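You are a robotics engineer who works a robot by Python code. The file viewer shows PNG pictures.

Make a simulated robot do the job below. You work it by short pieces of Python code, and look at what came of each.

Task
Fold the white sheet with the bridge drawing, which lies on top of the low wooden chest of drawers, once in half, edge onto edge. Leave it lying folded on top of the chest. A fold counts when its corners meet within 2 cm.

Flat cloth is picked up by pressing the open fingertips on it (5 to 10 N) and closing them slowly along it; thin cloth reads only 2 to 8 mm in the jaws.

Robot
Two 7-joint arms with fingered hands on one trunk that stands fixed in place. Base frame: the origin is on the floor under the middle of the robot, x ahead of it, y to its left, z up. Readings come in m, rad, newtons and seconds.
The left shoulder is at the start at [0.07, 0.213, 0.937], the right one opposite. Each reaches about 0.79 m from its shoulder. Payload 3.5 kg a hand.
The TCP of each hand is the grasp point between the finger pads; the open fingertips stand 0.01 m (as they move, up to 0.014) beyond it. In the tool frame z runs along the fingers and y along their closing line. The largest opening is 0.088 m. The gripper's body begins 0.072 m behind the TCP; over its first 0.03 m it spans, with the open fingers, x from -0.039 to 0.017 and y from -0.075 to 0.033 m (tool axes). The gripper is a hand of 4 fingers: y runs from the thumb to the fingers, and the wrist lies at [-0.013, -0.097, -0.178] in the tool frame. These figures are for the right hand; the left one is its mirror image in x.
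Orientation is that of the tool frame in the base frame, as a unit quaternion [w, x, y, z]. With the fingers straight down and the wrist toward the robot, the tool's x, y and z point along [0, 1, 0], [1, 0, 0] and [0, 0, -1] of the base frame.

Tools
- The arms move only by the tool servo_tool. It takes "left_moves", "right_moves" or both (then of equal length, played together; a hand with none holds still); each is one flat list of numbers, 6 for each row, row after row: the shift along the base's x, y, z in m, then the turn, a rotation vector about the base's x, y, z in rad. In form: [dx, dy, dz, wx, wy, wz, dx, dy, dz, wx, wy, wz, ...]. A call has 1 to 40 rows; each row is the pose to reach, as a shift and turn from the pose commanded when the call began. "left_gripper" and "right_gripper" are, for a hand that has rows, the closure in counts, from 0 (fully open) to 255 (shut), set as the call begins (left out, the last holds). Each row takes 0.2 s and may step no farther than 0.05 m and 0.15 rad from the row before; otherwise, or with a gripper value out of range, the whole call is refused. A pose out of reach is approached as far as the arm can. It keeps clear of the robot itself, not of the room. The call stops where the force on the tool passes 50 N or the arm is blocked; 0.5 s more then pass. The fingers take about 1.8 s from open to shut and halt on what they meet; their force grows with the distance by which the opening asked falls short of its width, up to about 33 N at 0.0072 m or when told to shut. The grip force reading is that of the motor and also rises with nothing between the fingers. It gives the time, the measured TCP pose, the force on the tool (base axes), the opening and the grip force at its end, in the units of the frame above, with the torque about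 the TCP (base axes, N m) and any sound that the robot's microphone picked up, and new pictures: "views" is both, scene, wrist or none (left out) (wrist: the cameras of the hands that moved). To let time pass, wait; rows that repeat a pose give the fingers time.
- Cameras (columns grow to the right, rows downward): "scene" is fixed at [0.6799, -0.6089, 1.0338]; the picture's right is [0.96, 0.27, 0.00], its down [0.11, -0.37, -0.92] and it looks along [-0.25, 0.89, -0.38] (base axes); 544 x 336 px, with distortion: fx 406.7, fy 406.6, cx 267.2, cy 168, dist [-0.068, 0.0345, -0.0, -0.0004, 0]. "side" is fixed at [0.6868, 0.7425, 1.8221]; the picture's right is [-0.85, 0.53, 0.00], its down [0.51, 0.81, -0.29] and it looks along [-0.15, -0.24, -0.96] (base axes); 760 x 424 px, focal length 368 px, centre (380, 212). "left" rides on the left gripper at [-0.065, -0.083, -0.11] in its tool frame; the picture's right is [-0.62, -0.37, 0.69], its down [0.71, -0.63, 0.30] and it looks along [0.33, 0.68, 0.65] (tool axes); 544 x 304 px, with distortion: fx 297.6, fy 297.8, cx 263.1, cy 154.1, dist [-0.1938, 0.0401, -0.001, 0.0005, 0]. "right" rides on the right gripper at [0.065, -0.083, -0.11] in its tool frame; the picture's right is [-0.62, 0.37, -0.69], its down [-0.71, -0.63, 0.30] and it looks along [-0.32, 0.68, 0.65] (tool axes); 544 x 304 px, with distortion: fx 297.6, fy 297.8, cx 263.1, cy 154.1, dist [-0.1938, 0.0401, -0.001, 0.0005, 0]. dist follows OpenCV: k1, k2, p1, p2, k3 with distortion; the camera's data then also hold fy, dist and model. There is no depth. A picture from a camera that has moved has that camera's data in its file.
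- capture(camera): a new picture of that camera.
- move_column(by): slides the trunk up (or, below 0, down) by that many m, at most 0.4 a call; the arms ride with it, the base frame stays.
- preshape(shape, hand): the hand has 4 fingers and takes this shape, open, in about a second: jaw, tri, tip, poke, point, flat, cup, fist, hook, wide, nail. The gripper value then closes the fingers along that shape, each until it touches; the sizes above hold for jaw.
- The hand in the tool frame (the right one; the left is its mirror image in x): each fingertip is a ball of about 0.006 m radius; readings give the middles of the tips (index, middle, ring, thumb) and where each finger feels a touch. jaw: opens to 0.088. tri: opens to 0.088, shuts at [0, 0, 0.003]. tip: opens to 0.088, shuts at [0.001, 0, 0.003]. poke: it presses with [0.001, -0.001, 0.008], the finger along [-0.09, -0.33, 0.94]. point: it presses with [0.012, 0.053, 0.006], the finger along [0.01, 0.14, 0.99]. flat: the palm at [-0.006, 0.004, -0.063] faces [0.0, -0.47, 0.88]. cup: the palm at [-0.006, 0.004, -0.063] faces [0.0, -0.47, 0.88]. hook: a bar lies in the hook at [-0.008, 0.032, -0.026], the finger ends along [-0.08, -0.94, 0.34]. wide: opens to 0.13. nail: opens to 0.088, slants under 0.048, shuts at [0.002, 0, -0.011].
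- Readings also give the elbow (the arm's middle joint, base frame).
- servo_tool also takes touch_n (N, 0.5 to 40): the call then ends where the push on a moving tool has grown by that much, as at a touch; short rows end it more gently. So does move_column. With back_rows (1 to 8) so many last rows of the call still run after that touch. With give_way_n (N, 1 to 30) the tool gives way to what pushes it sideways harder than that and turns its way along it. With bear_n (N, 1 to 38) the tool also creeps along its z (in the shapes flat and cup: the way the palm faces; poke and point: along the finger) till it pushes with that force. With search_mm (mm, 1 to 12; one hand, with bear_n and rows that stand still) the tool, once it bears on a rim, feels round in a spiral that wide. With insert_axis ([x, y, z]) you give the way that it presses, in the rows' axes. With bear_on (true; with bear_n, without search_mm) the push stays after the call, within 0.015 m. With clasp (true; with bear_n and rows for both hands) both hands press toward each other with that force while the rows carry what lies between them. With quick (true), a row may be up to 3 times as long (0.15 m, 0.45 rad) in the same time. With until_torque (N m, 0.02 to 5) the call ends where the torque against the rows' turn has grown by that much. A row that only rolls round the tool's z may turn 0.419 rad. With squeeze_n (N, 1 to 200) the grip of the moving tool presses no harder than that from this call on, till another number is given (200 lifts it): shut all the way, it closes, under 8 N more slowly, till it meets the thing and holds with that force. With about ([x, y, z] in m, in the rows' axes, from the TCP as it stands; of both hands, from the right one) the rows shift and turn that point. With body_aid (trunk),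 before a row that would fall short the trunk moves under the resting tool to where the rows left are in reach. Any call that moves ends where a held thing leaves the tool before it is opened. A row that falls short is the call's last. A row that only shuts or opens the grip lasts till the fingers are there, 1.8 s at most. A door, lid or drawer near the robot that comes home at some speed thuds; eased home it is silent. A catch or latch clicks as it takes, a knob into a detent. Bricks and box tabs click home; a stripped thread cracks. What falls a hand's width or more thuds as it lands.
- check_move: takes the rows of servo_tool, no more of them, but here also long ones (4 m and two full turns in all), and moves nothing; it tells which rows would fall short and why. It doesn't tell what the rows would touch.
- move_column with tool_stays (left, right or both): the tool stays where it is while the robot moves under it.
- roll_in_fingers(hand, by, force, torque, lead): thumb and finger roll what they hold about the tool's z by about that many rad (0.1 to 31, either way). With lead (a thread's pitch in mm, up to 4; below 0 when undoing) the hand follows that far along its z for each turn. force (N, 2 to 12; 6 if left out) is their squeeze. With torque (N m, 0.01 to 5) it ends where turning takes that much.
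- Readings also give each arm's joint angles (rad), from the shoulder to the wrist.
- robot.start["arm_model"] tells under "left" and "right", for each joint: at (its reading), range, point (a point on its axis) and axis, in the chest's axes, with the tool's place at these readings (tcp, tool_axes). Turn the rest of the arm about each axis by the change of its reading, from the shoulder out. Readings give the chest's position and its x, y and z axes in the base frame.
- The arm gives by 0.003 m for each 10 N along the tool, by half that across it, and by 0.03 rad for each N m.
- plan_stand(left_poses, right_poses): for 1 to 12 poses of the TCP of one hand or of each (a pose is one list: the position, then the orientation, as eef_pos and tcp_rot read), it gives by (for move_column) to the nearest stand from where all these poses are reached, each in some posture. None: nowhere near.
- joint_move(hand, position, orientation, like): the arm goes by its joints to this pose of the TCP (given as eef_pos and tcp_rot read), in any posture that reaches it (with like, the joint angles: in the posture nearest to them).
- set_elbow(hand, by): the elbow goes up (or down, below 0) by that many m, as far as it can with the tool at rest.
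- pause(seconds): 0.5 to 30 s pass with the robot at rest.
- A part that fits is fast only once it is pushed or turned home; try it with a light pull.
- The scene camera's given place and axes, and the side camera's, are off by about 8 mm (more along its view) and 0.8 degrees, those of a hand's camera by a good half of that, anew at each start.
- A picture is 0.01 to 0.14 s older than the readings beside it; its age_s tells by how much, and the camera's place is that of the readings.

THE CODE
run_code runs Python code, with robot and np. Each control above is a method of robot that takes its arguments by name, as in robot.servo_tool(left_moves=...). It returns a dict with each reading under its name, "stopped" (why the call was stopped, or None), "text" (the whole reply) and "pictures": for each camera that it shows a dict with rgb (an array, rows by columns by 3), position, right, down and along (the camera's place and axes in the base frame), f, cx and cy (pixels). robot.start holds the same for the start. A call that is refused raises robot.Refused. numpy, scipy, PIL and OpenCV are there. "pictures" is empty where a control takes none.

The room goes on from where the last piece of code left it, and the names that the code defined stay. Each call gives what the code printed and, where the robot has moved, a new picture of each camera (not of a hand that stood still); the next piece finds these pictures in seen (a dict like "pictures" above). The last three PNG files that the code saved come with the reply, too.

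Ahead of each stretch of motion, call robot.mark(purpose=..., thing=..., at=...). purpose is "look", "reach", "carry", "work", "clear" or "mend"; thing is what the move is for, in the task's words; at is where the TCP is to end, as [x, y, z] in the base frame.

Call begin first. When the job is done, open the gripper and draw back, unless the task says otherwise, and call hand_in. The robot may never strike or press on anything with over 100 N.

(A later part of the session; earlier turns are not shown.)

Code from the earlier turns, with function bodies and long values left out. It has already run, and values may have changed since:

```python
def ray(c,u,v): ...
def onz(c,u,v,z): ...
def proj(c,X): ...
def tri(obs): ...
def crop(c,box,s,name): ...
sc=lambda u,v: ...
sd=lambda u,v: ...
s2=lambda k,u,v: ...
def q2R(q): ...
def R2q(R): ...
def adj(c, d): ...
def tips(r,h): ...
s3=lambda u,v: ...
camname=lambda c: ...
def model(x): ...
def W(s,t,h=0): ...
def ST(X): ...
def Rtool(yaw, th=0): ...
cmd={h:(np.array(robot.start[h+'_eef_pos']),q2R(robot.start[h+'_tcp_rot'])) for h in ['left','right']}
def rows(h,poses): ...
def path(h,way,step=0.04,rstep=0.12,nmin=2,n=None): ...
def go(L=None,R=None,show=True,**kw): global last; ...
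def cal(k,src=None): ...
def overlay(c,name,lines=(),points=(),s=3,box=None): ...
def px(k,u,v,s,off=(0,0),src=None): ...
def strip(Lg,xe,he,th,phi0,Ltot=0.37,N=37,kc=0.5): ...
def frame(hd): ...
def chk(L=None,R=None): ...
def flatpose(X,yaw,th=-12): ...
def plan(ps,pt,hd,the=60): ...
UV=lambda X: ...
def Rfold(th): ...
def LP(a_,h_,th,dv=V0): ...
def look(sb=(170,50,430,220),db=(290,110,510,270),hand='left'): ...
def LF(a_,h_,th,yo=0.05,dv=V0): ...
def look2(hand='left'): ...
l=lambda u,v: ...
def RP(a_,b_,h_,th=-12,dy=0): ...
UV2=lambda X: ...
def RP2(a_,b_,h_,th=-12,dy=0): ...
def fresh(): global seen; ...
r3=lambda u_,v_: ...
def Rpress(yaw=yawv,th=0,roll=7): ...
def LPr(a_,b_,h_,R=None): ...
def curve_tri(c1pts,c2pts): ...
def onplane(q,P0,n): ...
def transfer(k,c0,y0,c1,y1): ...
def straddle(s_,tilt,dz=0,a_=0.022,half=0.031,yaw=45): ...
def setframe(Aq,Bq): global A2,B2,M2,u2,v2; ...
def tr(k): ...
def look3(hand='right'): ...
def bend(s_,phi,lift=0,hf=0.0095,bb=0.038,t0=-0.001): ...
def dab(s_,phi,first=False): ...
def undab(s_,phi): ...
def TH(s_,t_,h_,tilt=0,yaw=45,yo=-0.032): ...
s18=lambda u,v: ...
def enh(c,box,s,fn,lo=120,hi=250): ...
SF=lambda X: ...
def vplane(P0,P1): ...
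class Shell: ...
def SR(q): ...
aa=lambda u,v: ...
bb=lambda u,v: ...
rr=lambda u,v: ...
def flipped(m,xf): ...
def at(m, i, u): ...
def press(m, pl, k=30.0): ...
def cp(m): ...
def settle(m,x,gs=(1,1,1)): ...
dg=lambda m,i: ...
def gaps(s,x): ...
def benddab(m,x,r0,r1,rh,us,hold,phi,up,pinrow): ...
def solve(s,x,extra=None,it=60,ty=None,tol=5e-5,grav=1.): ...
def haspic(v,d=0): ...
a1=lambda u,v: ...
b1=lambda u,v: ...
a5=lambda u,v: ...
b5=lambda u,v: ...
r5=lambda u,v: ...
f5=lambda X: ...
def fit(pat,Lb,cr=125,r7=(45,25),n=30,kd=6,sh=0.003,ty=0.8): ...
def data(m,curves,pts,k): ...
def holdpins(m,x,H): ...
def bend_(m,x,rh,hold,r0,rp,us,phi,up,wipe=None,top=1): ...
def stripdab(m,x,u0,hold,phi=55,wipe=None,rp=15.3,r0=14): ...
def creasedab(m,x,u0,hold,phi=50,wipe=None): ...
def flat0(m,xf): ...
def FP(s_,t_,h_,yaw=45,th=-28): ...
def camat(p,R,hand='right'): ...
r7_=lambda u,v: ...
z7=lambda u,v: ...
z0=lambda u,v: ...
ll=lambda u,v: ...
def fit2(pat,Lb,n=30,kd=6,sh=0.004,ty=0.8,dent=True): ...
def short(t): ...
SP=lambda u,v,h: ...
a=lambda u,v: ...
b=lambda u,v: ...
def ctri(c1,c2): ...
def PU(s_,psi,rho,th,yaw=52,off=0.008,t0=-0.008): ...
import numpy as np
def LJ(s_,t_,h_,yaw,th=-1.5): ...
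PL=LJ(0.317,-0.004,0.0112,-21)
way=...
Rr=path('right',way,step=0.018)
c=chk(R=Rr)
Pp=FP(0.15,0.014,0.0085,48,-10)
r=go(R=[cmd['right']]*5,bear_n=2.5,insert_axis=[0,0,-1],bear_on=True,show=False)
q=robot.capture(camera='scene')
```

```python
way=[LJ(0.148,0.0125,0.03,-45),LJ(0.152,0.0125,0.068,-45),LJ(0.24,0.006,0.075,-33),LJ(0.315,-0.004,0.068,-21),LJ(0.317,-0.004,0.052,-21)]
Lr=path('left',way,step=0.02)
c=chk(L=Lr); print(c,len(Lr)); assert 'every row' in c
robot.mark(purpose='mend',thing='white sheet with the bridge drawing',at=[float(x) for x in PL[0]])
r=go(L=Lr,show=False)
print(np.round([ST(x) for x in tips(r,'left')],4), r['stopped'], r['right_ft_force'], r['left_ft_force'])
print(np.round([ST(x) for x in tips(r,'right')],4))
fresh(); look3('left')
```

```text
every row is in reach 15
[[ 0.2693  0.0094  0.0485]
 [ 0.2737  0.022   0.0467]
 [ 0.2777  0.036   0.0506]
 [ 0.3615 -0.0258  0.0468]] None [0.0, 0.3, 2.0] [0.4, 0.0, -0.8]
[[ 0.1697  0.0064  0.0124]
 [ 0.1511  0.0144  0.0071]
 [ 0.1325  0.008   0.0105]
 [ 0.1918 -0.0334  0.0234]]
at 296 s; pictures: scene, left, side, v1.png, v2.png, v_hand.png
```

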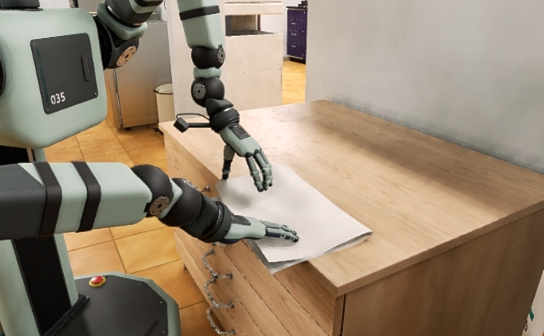

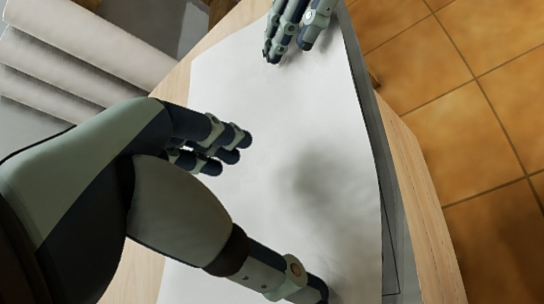

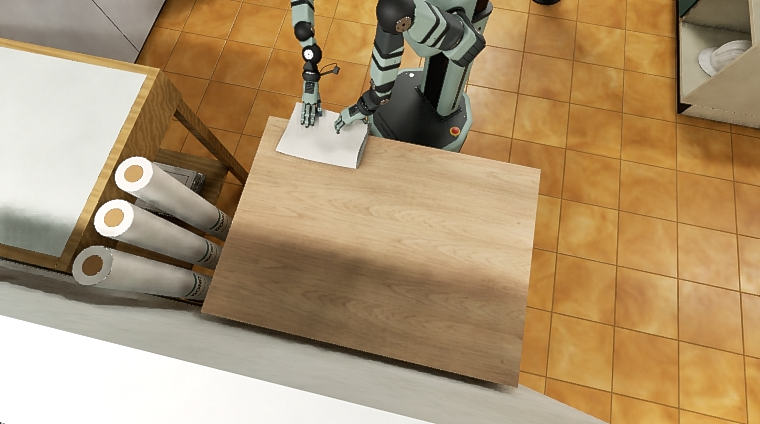

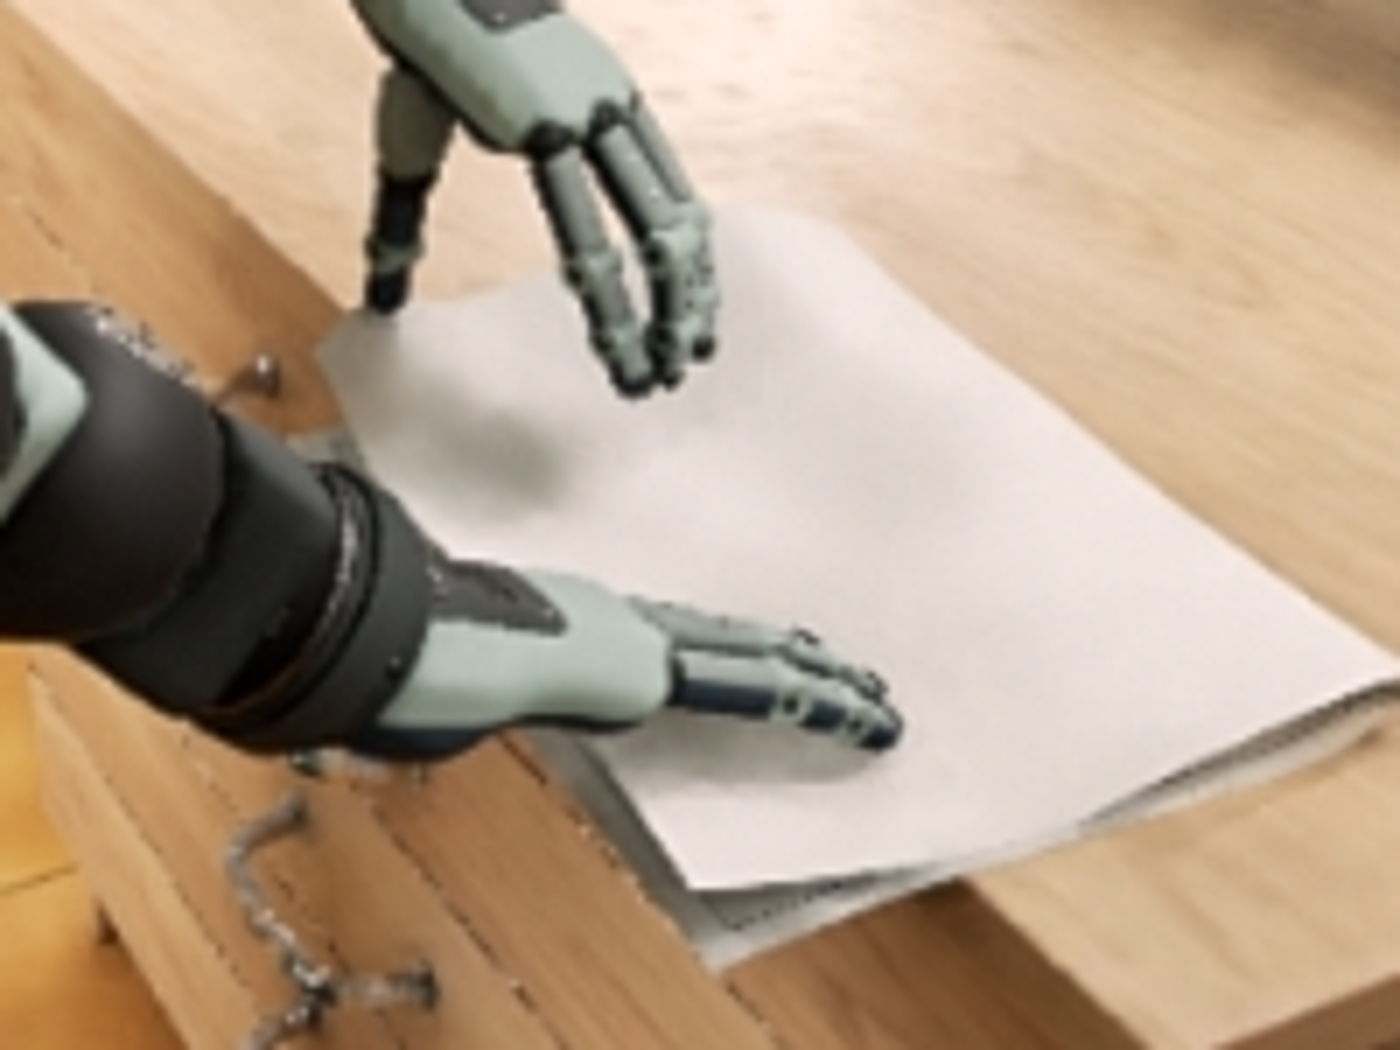

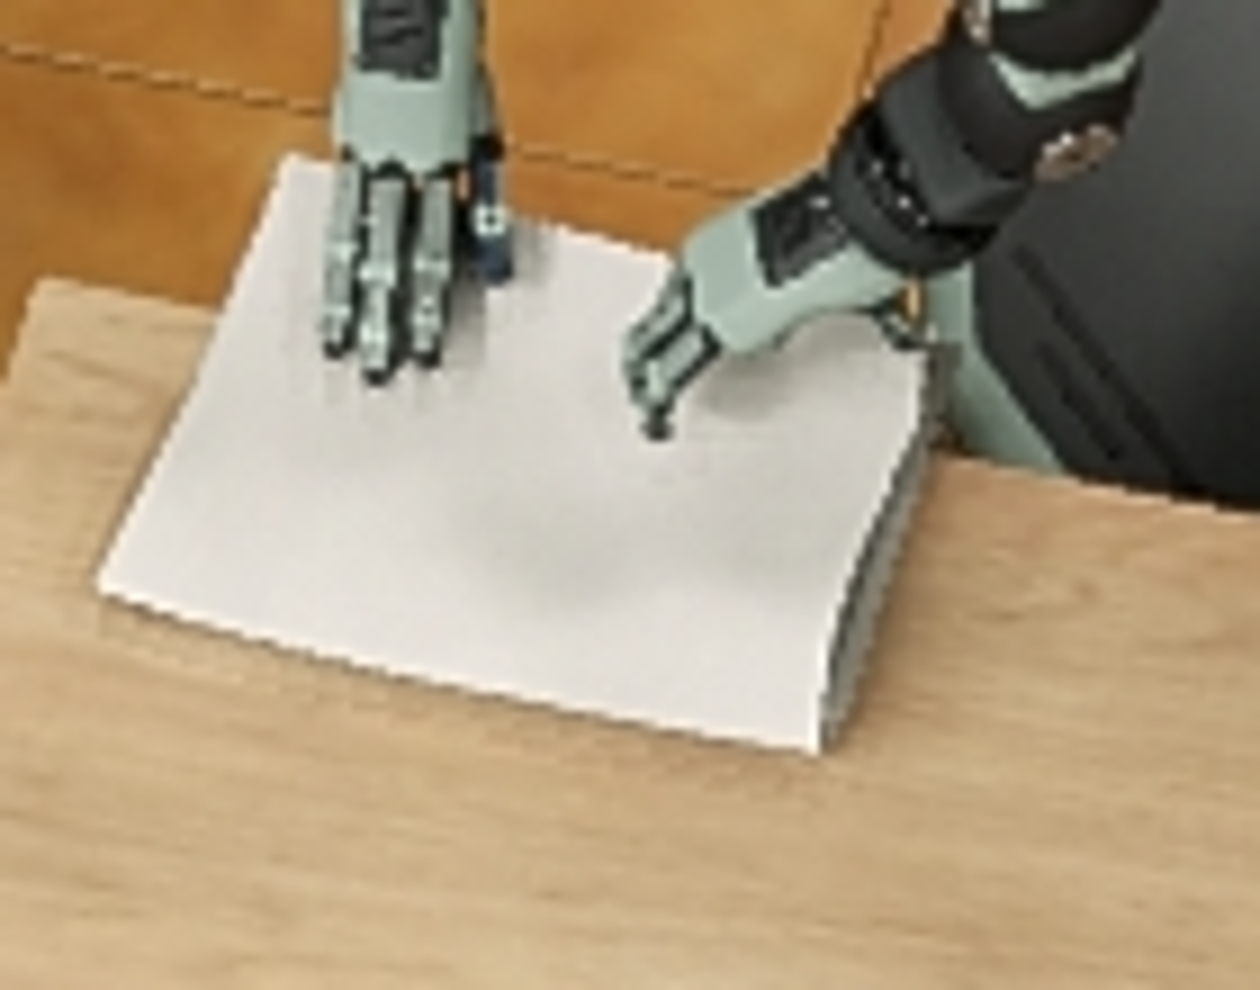

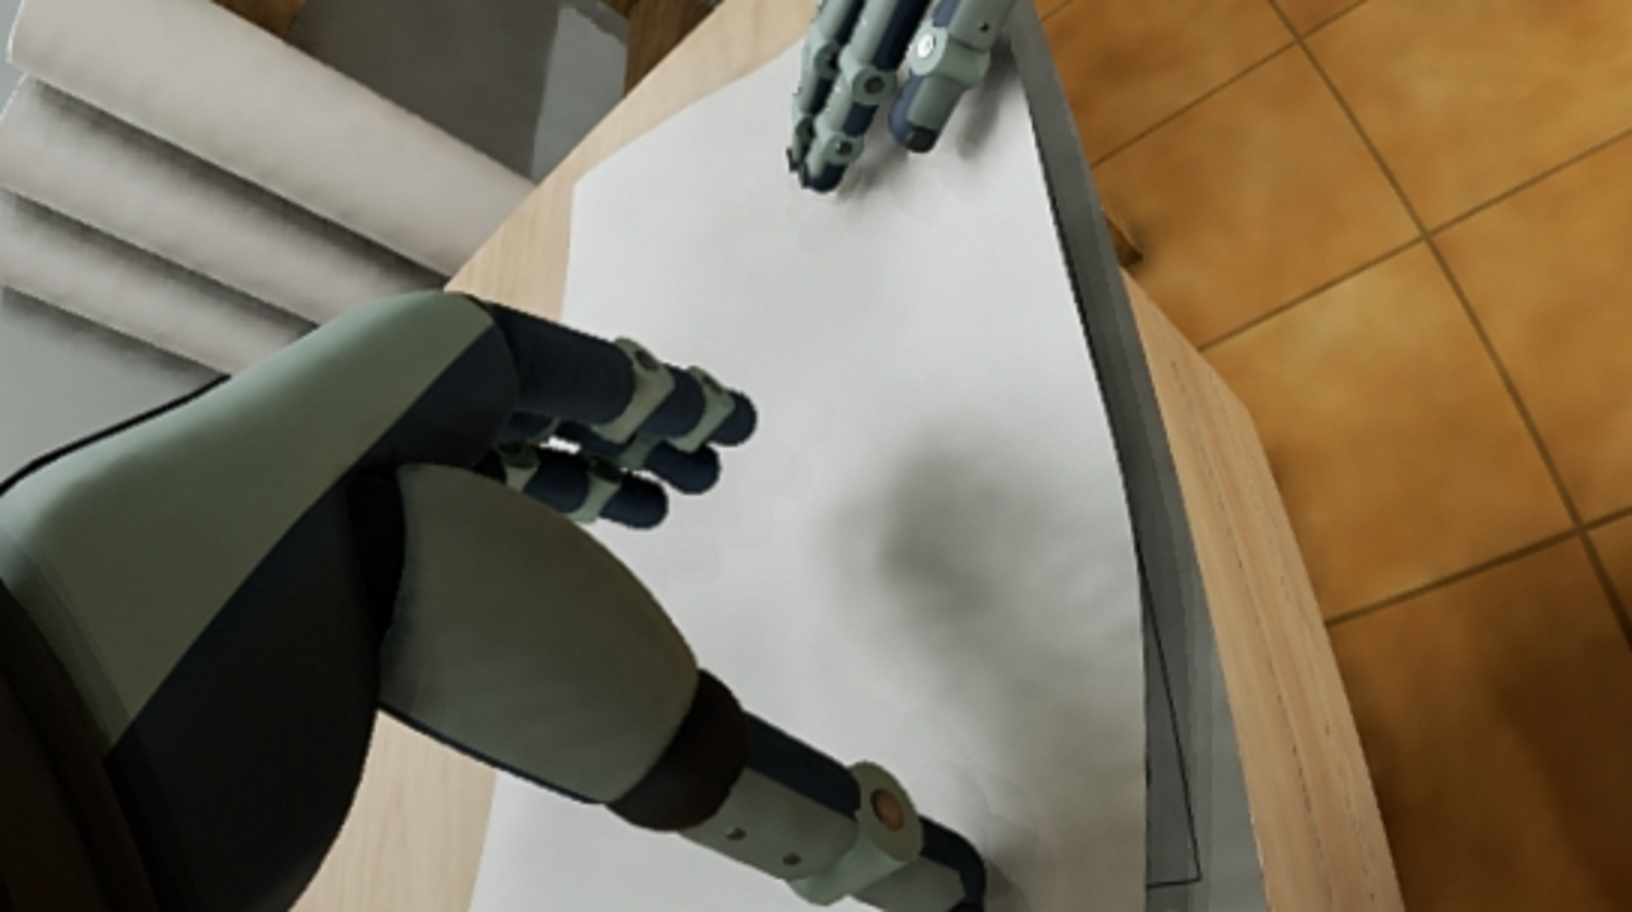

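```python
way=[LJ(0.314,-0.003,0.035,-21),LJ(0.313,-0.0025,0.016,-21)]
Lr=path('left',way,step=0.006)
robot.mark(purpose='mend',thing='white sheet with the bridge drawing',at=[float(x) for x in LJ(0.313,-0.0025,0.011,-21)[0]])
r=go(L=Lr,show=False)
r=go(L=[cmd['left']]*7,bear_n=3.5,insert_axis=[0,0,-1],bear_on=True,show=False)
print(np.round([ST(x) for x in tips(r,'left')],4), r['stopped'], r['right_ft_force'], r['left_ft_force'])
fresh(); look3('left')
```

```text
[[ 0.2667  0.0131  0.0098]
 [ 0.271   0.0257  0.008 ]
 [ 0.2751  0.0398  0.0121]
 [ 0.3589 -0.022   0.0077]] None [0.4, -0.2, 3.6] [-0.5, 0.2, 2.4]
at 300 s; pictures: scene, left, side, v1.png, v2.png, v_hand.png
```

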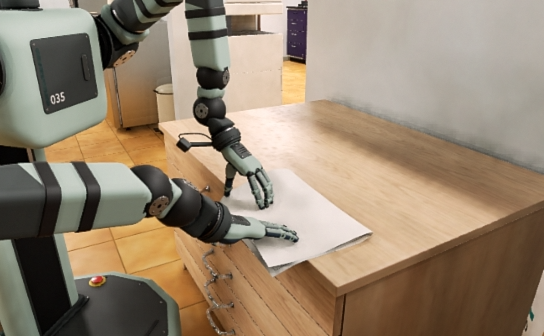

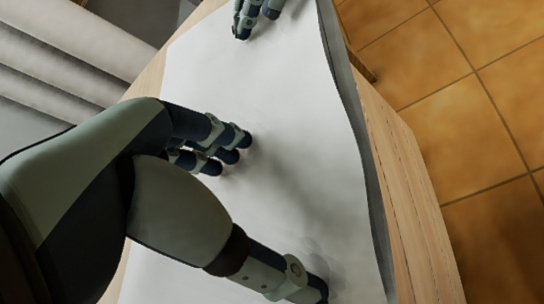

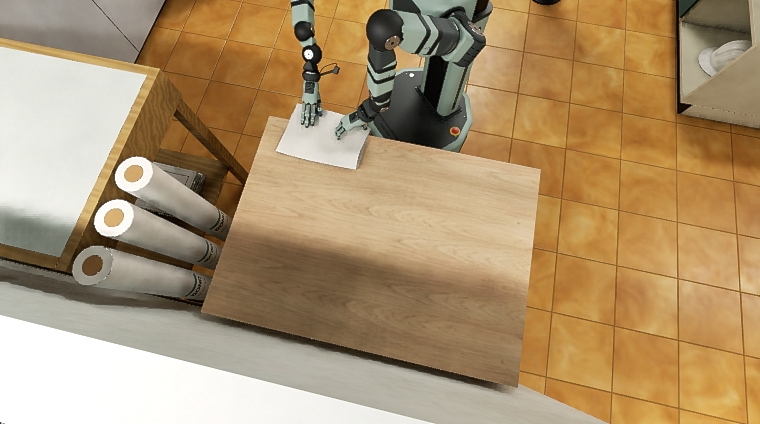

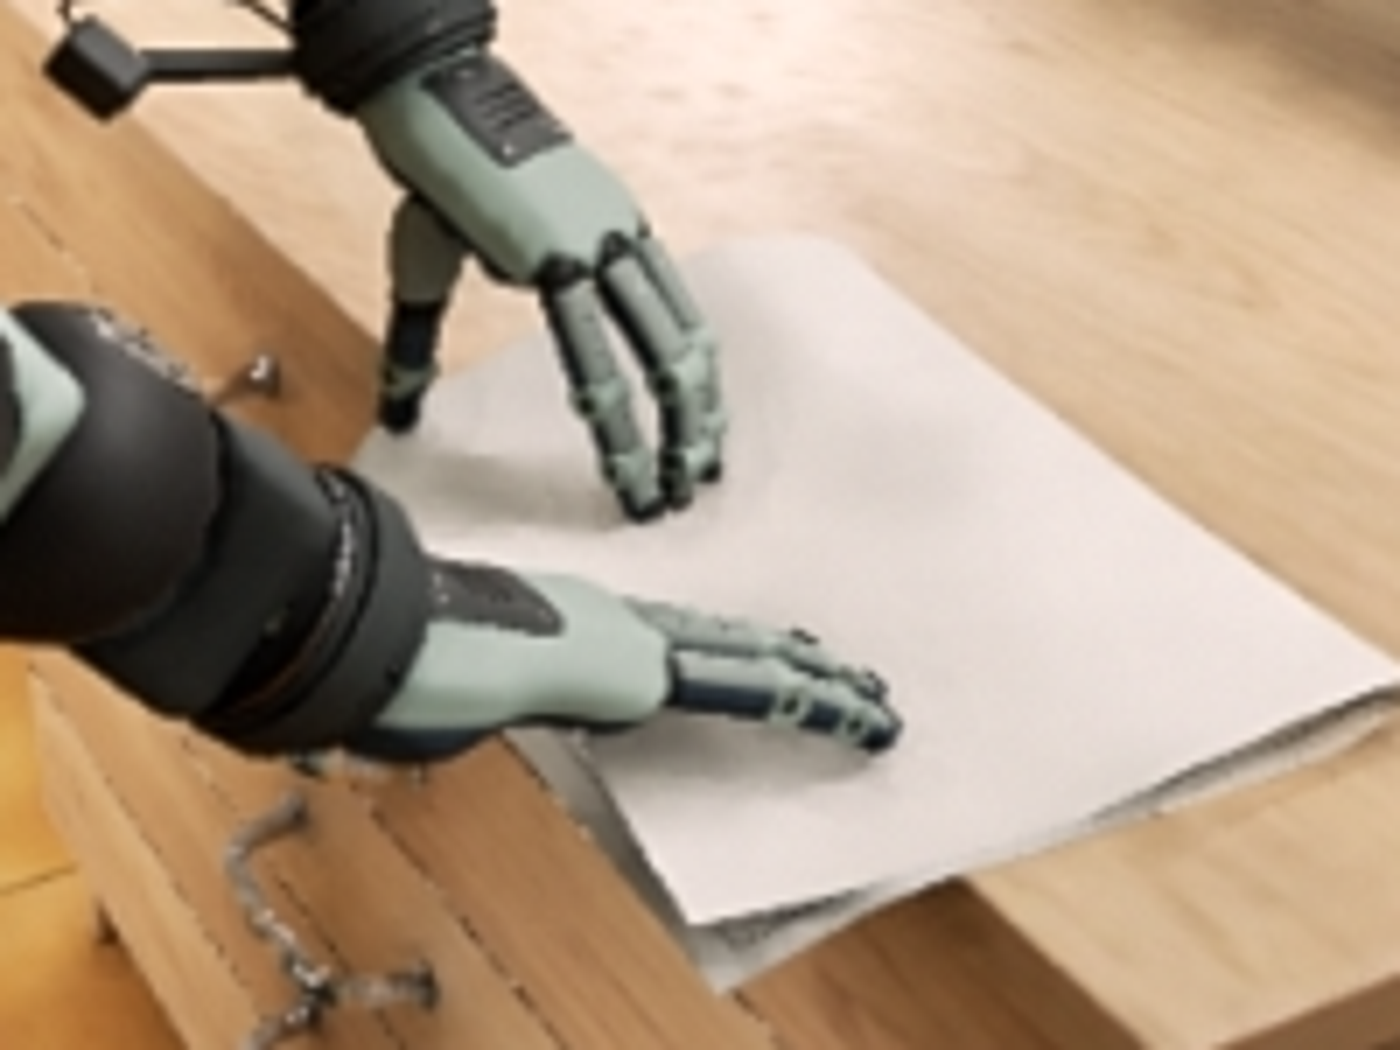

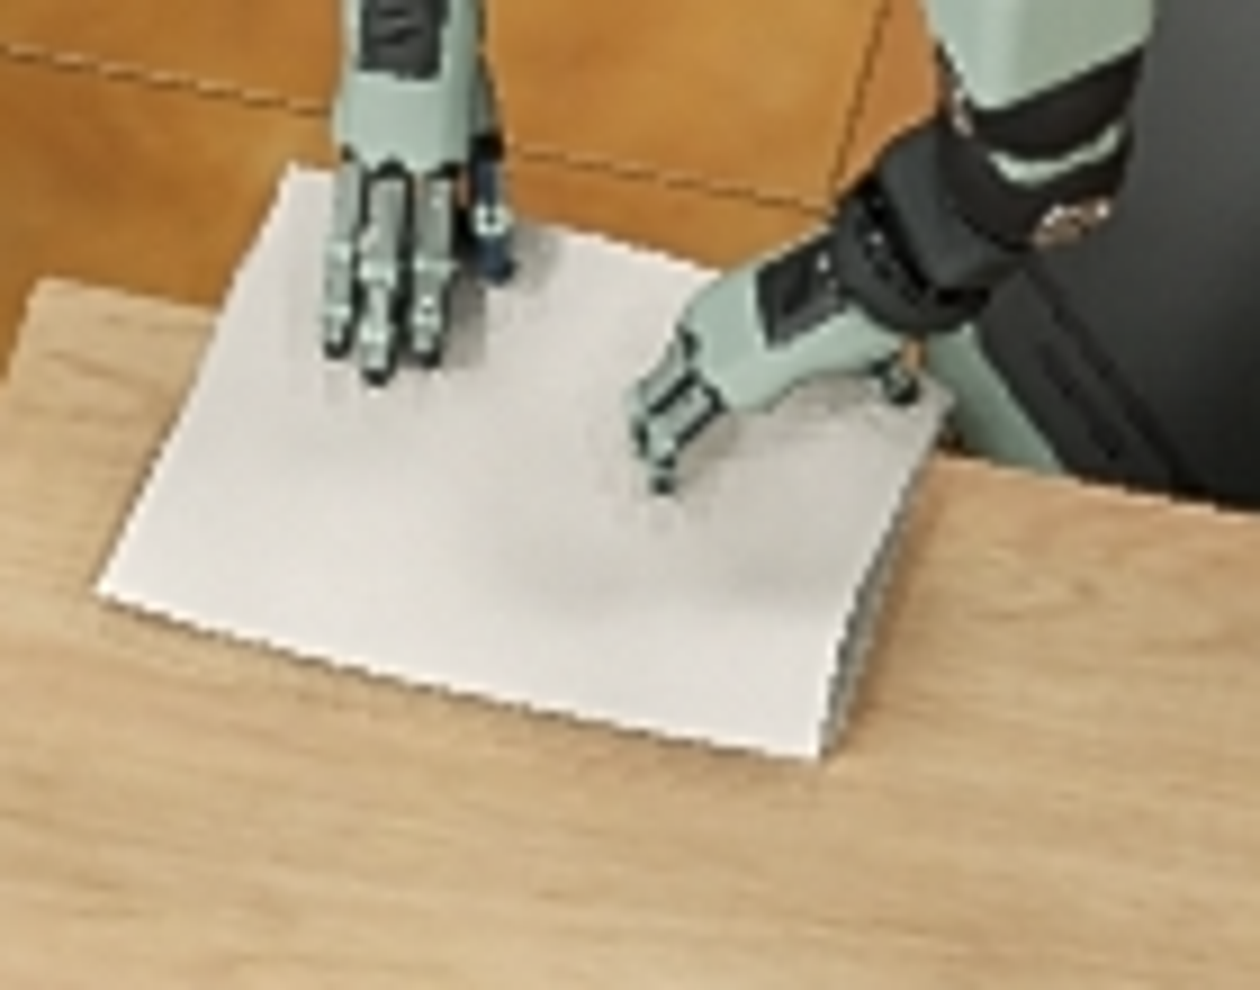

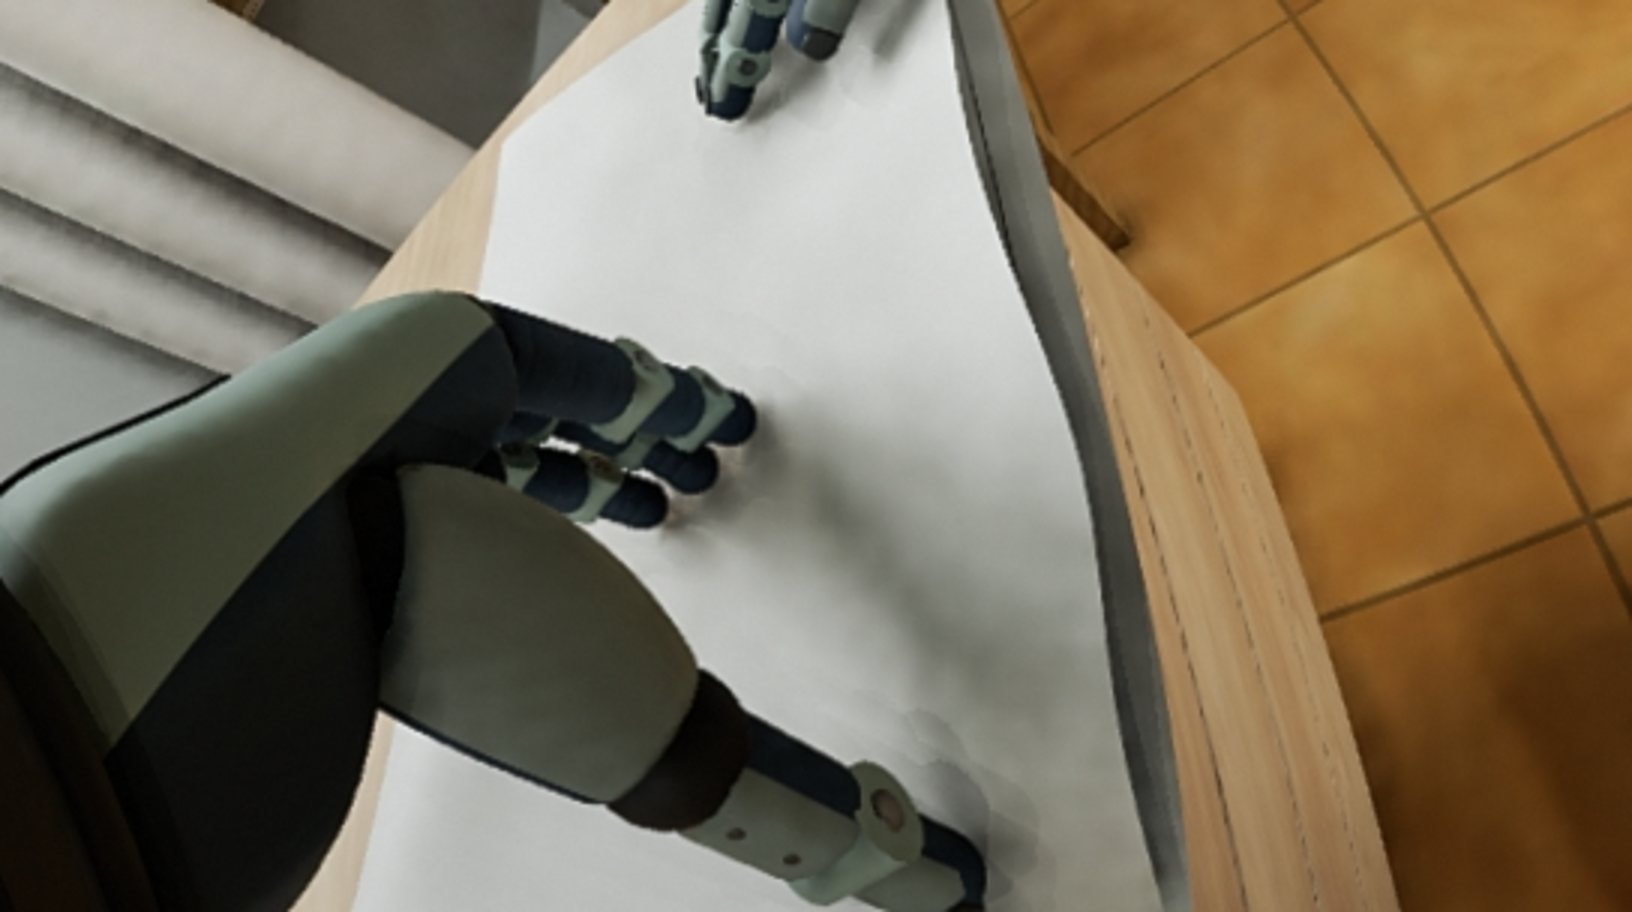

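```python
way=[FP(0.15,0.008,0.022,48,-10),FP(0.15,-0.03,0.04,50,-14),FP(0.16,-0.078,0.035,52,-20),FP(0.17,-0.086,-0.005,52,-27),FP(0.18,-0.078,-0.042,52,-30),FP(0.22,-0.052,-0.048,55,-30),FP(0.30,-0.046,-0.048,62,-30),FP(0.352,-0.046,-0.046,66,-30)]
Rr=path('right',way,step=0.02)
c=chk(R=Rr); print(c,len(Rr)); assert 'every row' in c
robot.mark(purpose='mend',thing='white sheet with the bridge drawing',at=[float(x) for x in way[-1][0]])
r=go(R=Rr,show=False)
print(np.round([ST(x) for x in tips(r,'right')],4), r['stopped'], r['right_ft_force'], r['left_ft_force'])
print(np.round([ST(x) for x in tips(r,'left')],4))
fresh(); look3('right')
```

```text
every row is in reach 22
[[ 0.366  -0.0609 -0.0473]
 [ 0.3513 -0.0472 -0.0499]
 [ 0.3312 -0.0476 -0.0492]
 [ 0.3746 -0.1069 -0.05  ]] None [-0.2, -0.2, -0.3] [-1.5, 0.4, 2.8]
[[ 0.2671  0.0129  0.0091]
 [ 0.2726  0.0255  0.0077]
 [ 0.2755  0.0396  0.0112]
 [ 0.3594 -0.0221  0.0073]]
at 305 s; pictures: scene, right, side, v1.png, v2.png, v_hand.png
```

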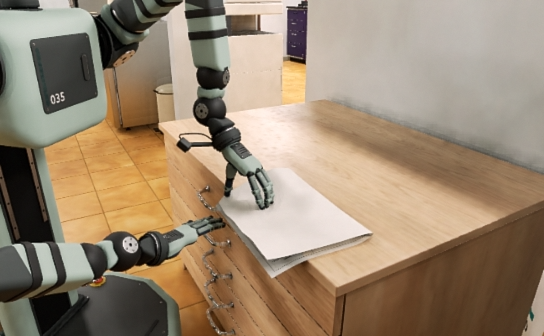

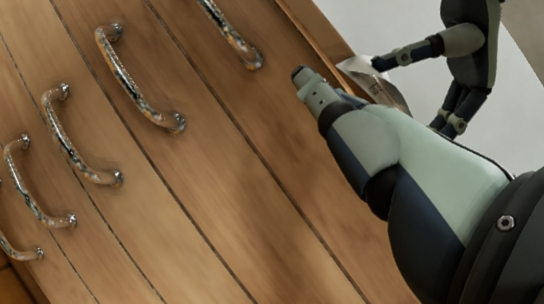

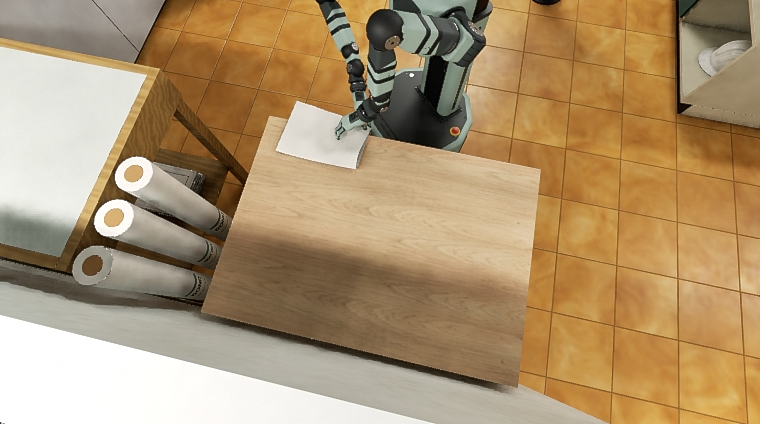

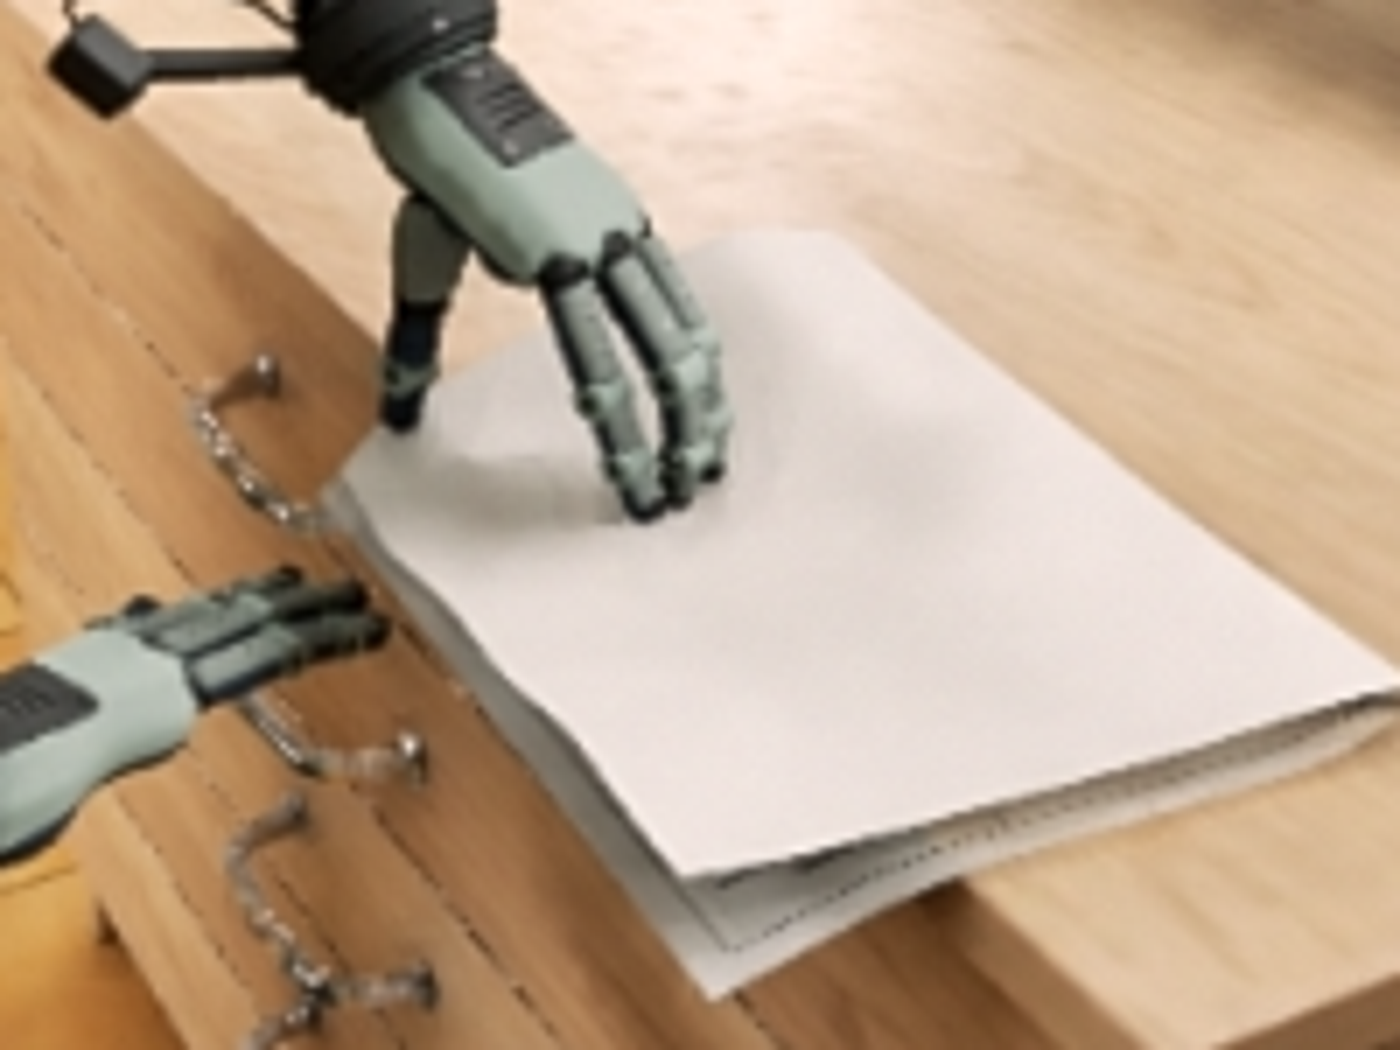

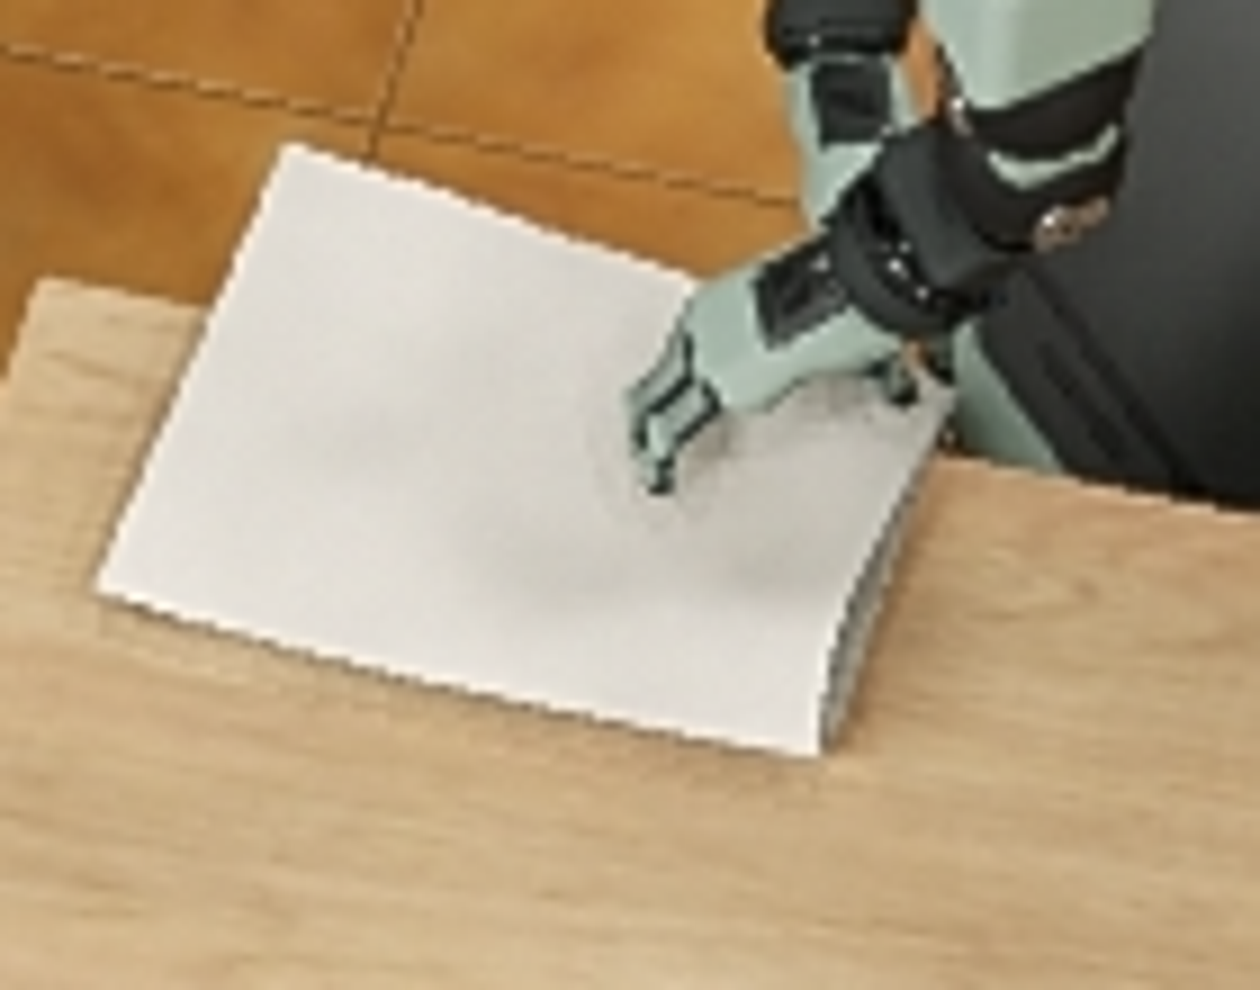

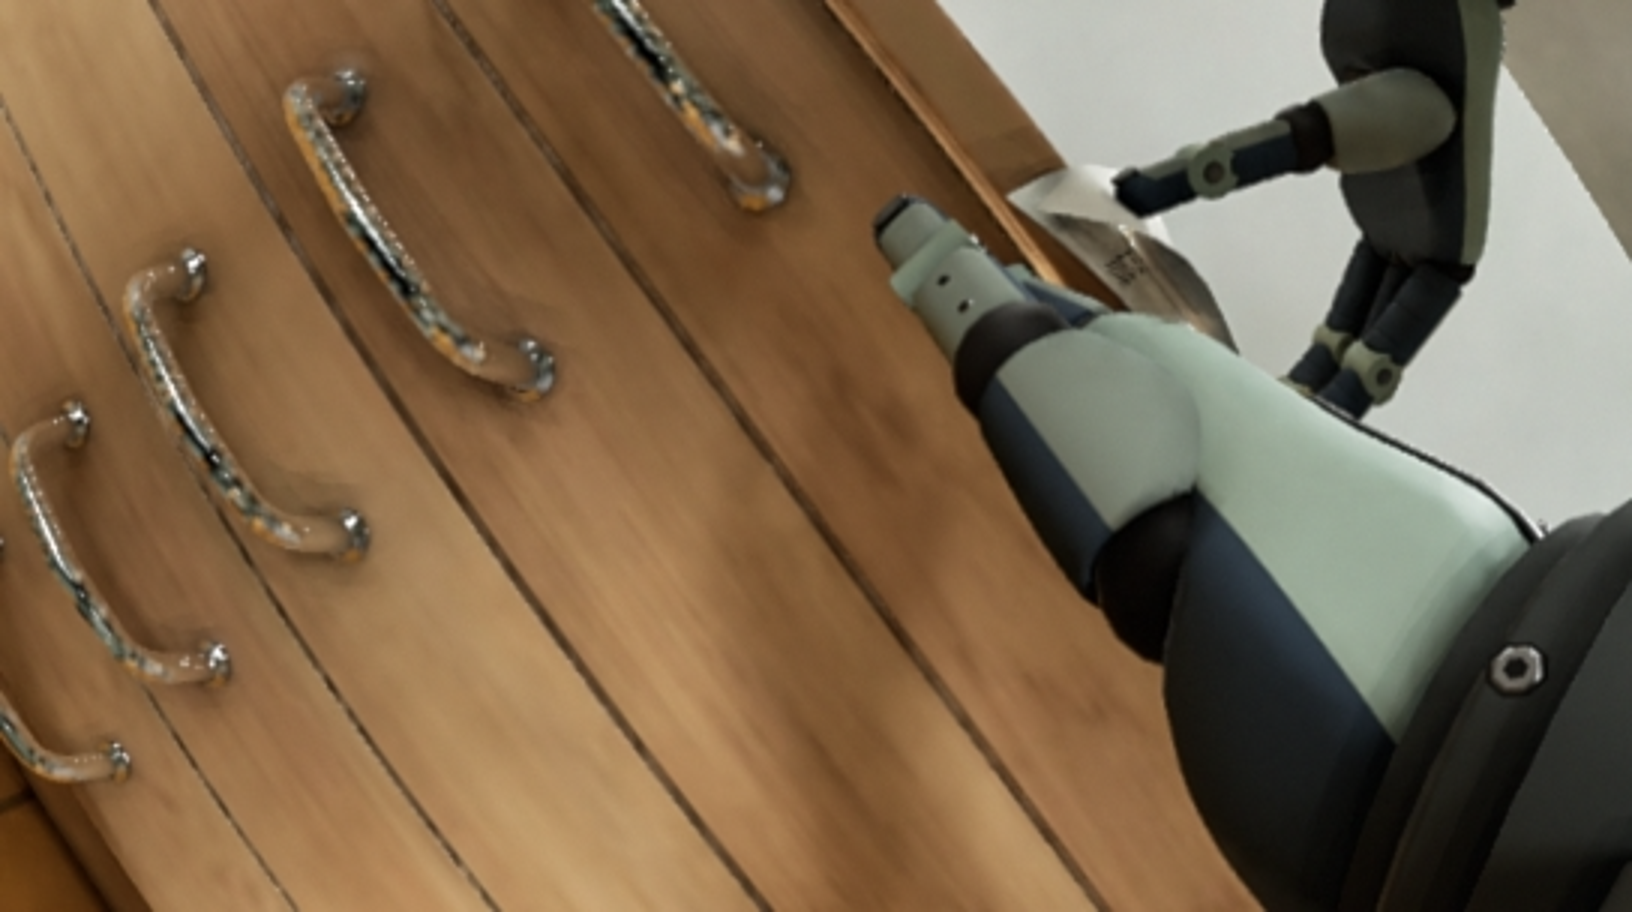

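```python
fresh()
crop(seen['right'],(320,35,420,125),11,'c1.png')
crop(seen['scene'],(205,175,255,230),18,'c2.png')
crop(seen['side'],(350,110,385,145),24,'c3.png')
print(np.round(ST(np.array(seen['right']['position'])),3))
for n,o in [('A',[a(320,492),r3(1008,198)]),('D',[a(343,470),r3(1068,168)]),('thumb',[a(398,415),r3(1135,188)])]:
    X,e=tri(o); print(n,np.round(ST(X),4),np.round(e,4))
```

```text
[ 0.351 -0.257 -0.053]
A [ 0.3788 -0.0431 -0.0254] [0.0002 0.0002]
D [ 0.374  -0.0385 -0.0122] [0.004 0.004]
thumb [ 0.3628 -0.022   0.005 ] [0.0008 0.0008]
at 305 s; pictures: c1.png, c2.png, c3.png
```

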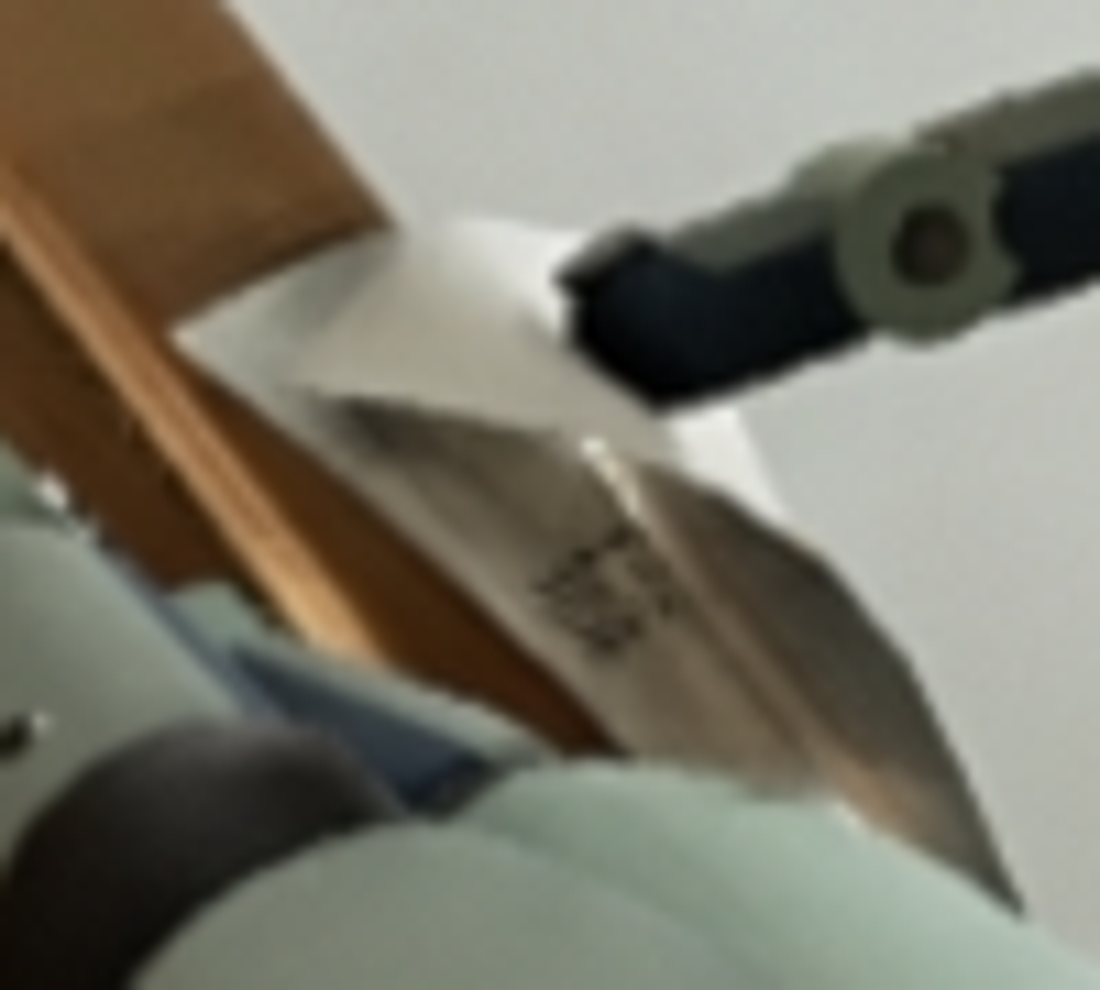

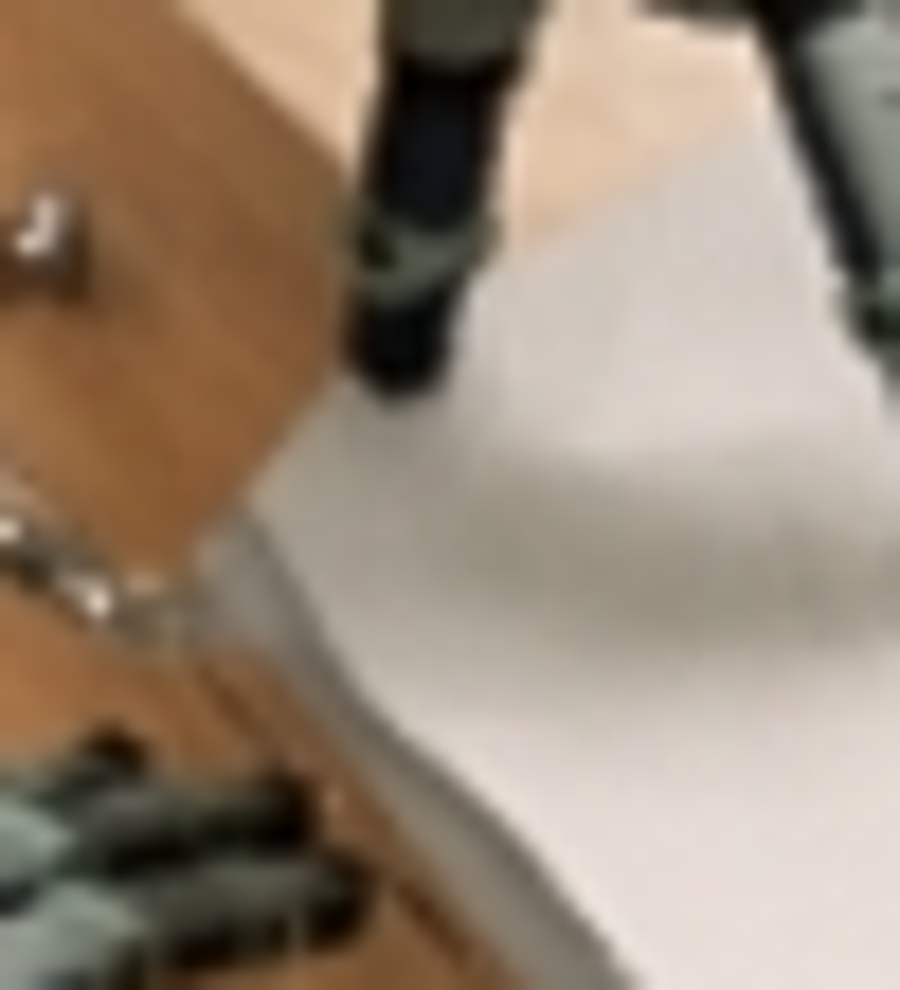

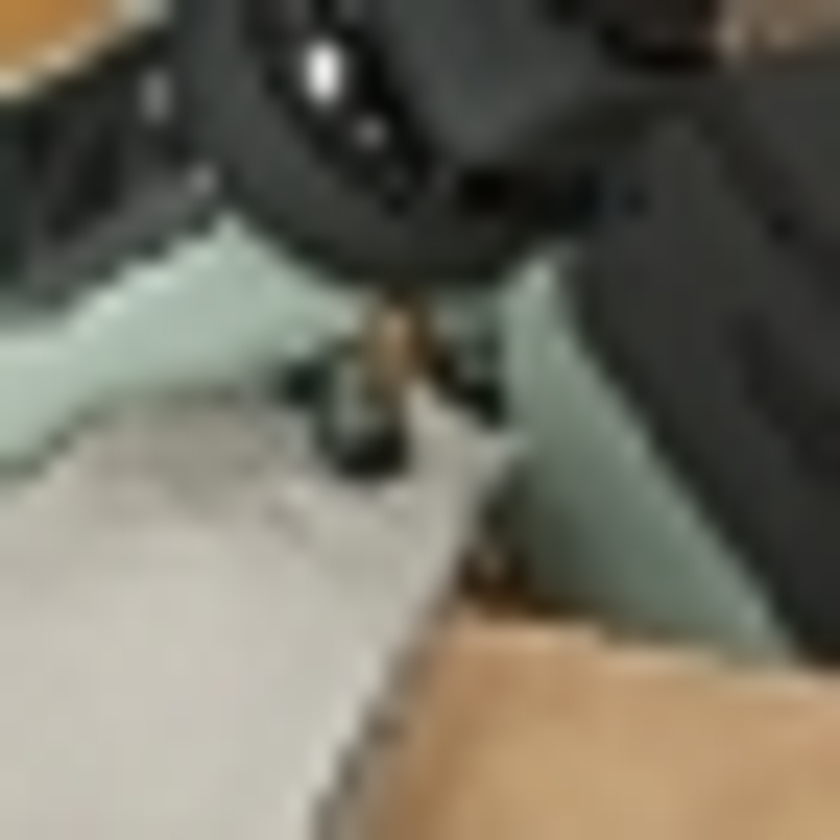

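```python
X,e=tri([a(340,474),r3(1038,209)]); print('D',np.round(ST(X),4),np.round(e,4))
way=[FP(0.361,-0.036,-0.035,66,-31),FP(0.362,-0.037,-0.015,66,-32),FP(0.362,-0.039,0.002,66,-33)]
Rr=path('right',way,step=0.005)
c=chk(R=Rr); print(c,len(Rr)); assert 'every row' in c
robot.mark(purpose='mend',thing='white sheet with the bridge drawing',at=[float(x) for x in way[-1][0]])
r=go(R=Rr,show=False)
print(np.round([ST(x) for x in tips(r,'right')],4), r['stopped'], r['right_ft_force'], r['left_ft_force'])
print(np.round([ST(x) for x in tips(r,'left')],4))
fresh()
crop(seen['right'],(260,0,420,125),8,'c1.png')
crop(seen['scene'],(195,165,275,235),15,'c2.png')
q=robot.capture(camera='left'); crop(q['pictures']['left'],(200,100,460,304),5,'c3.png')
```

```text
D [ 0.3735 -0.0375 -0.0192] [0.0015 0.0015]
every row is in reach 13
[[ 0.3732 -0.0535  0.0017]
 [ 0.3585 -0.0397 -0.0004]
 [ 0.3385 -0.0401 -0.0001]
 [ 0.3819 -0.0993 -0.0034]] None [0.1, 0.0, -1.5] [-0.2, -0.1, 1.8]
[[ 0.2671  0.0127  0.0089]
 [ 0.2722  0.0258  0.0083]
 [ 0.2755  0.0393  0.011 ]
 [ 0.3597 -0.0229  0.0075]]
at 309 s; pictures: scene, right, left, side, c1.png, c2.png, c3.png
```

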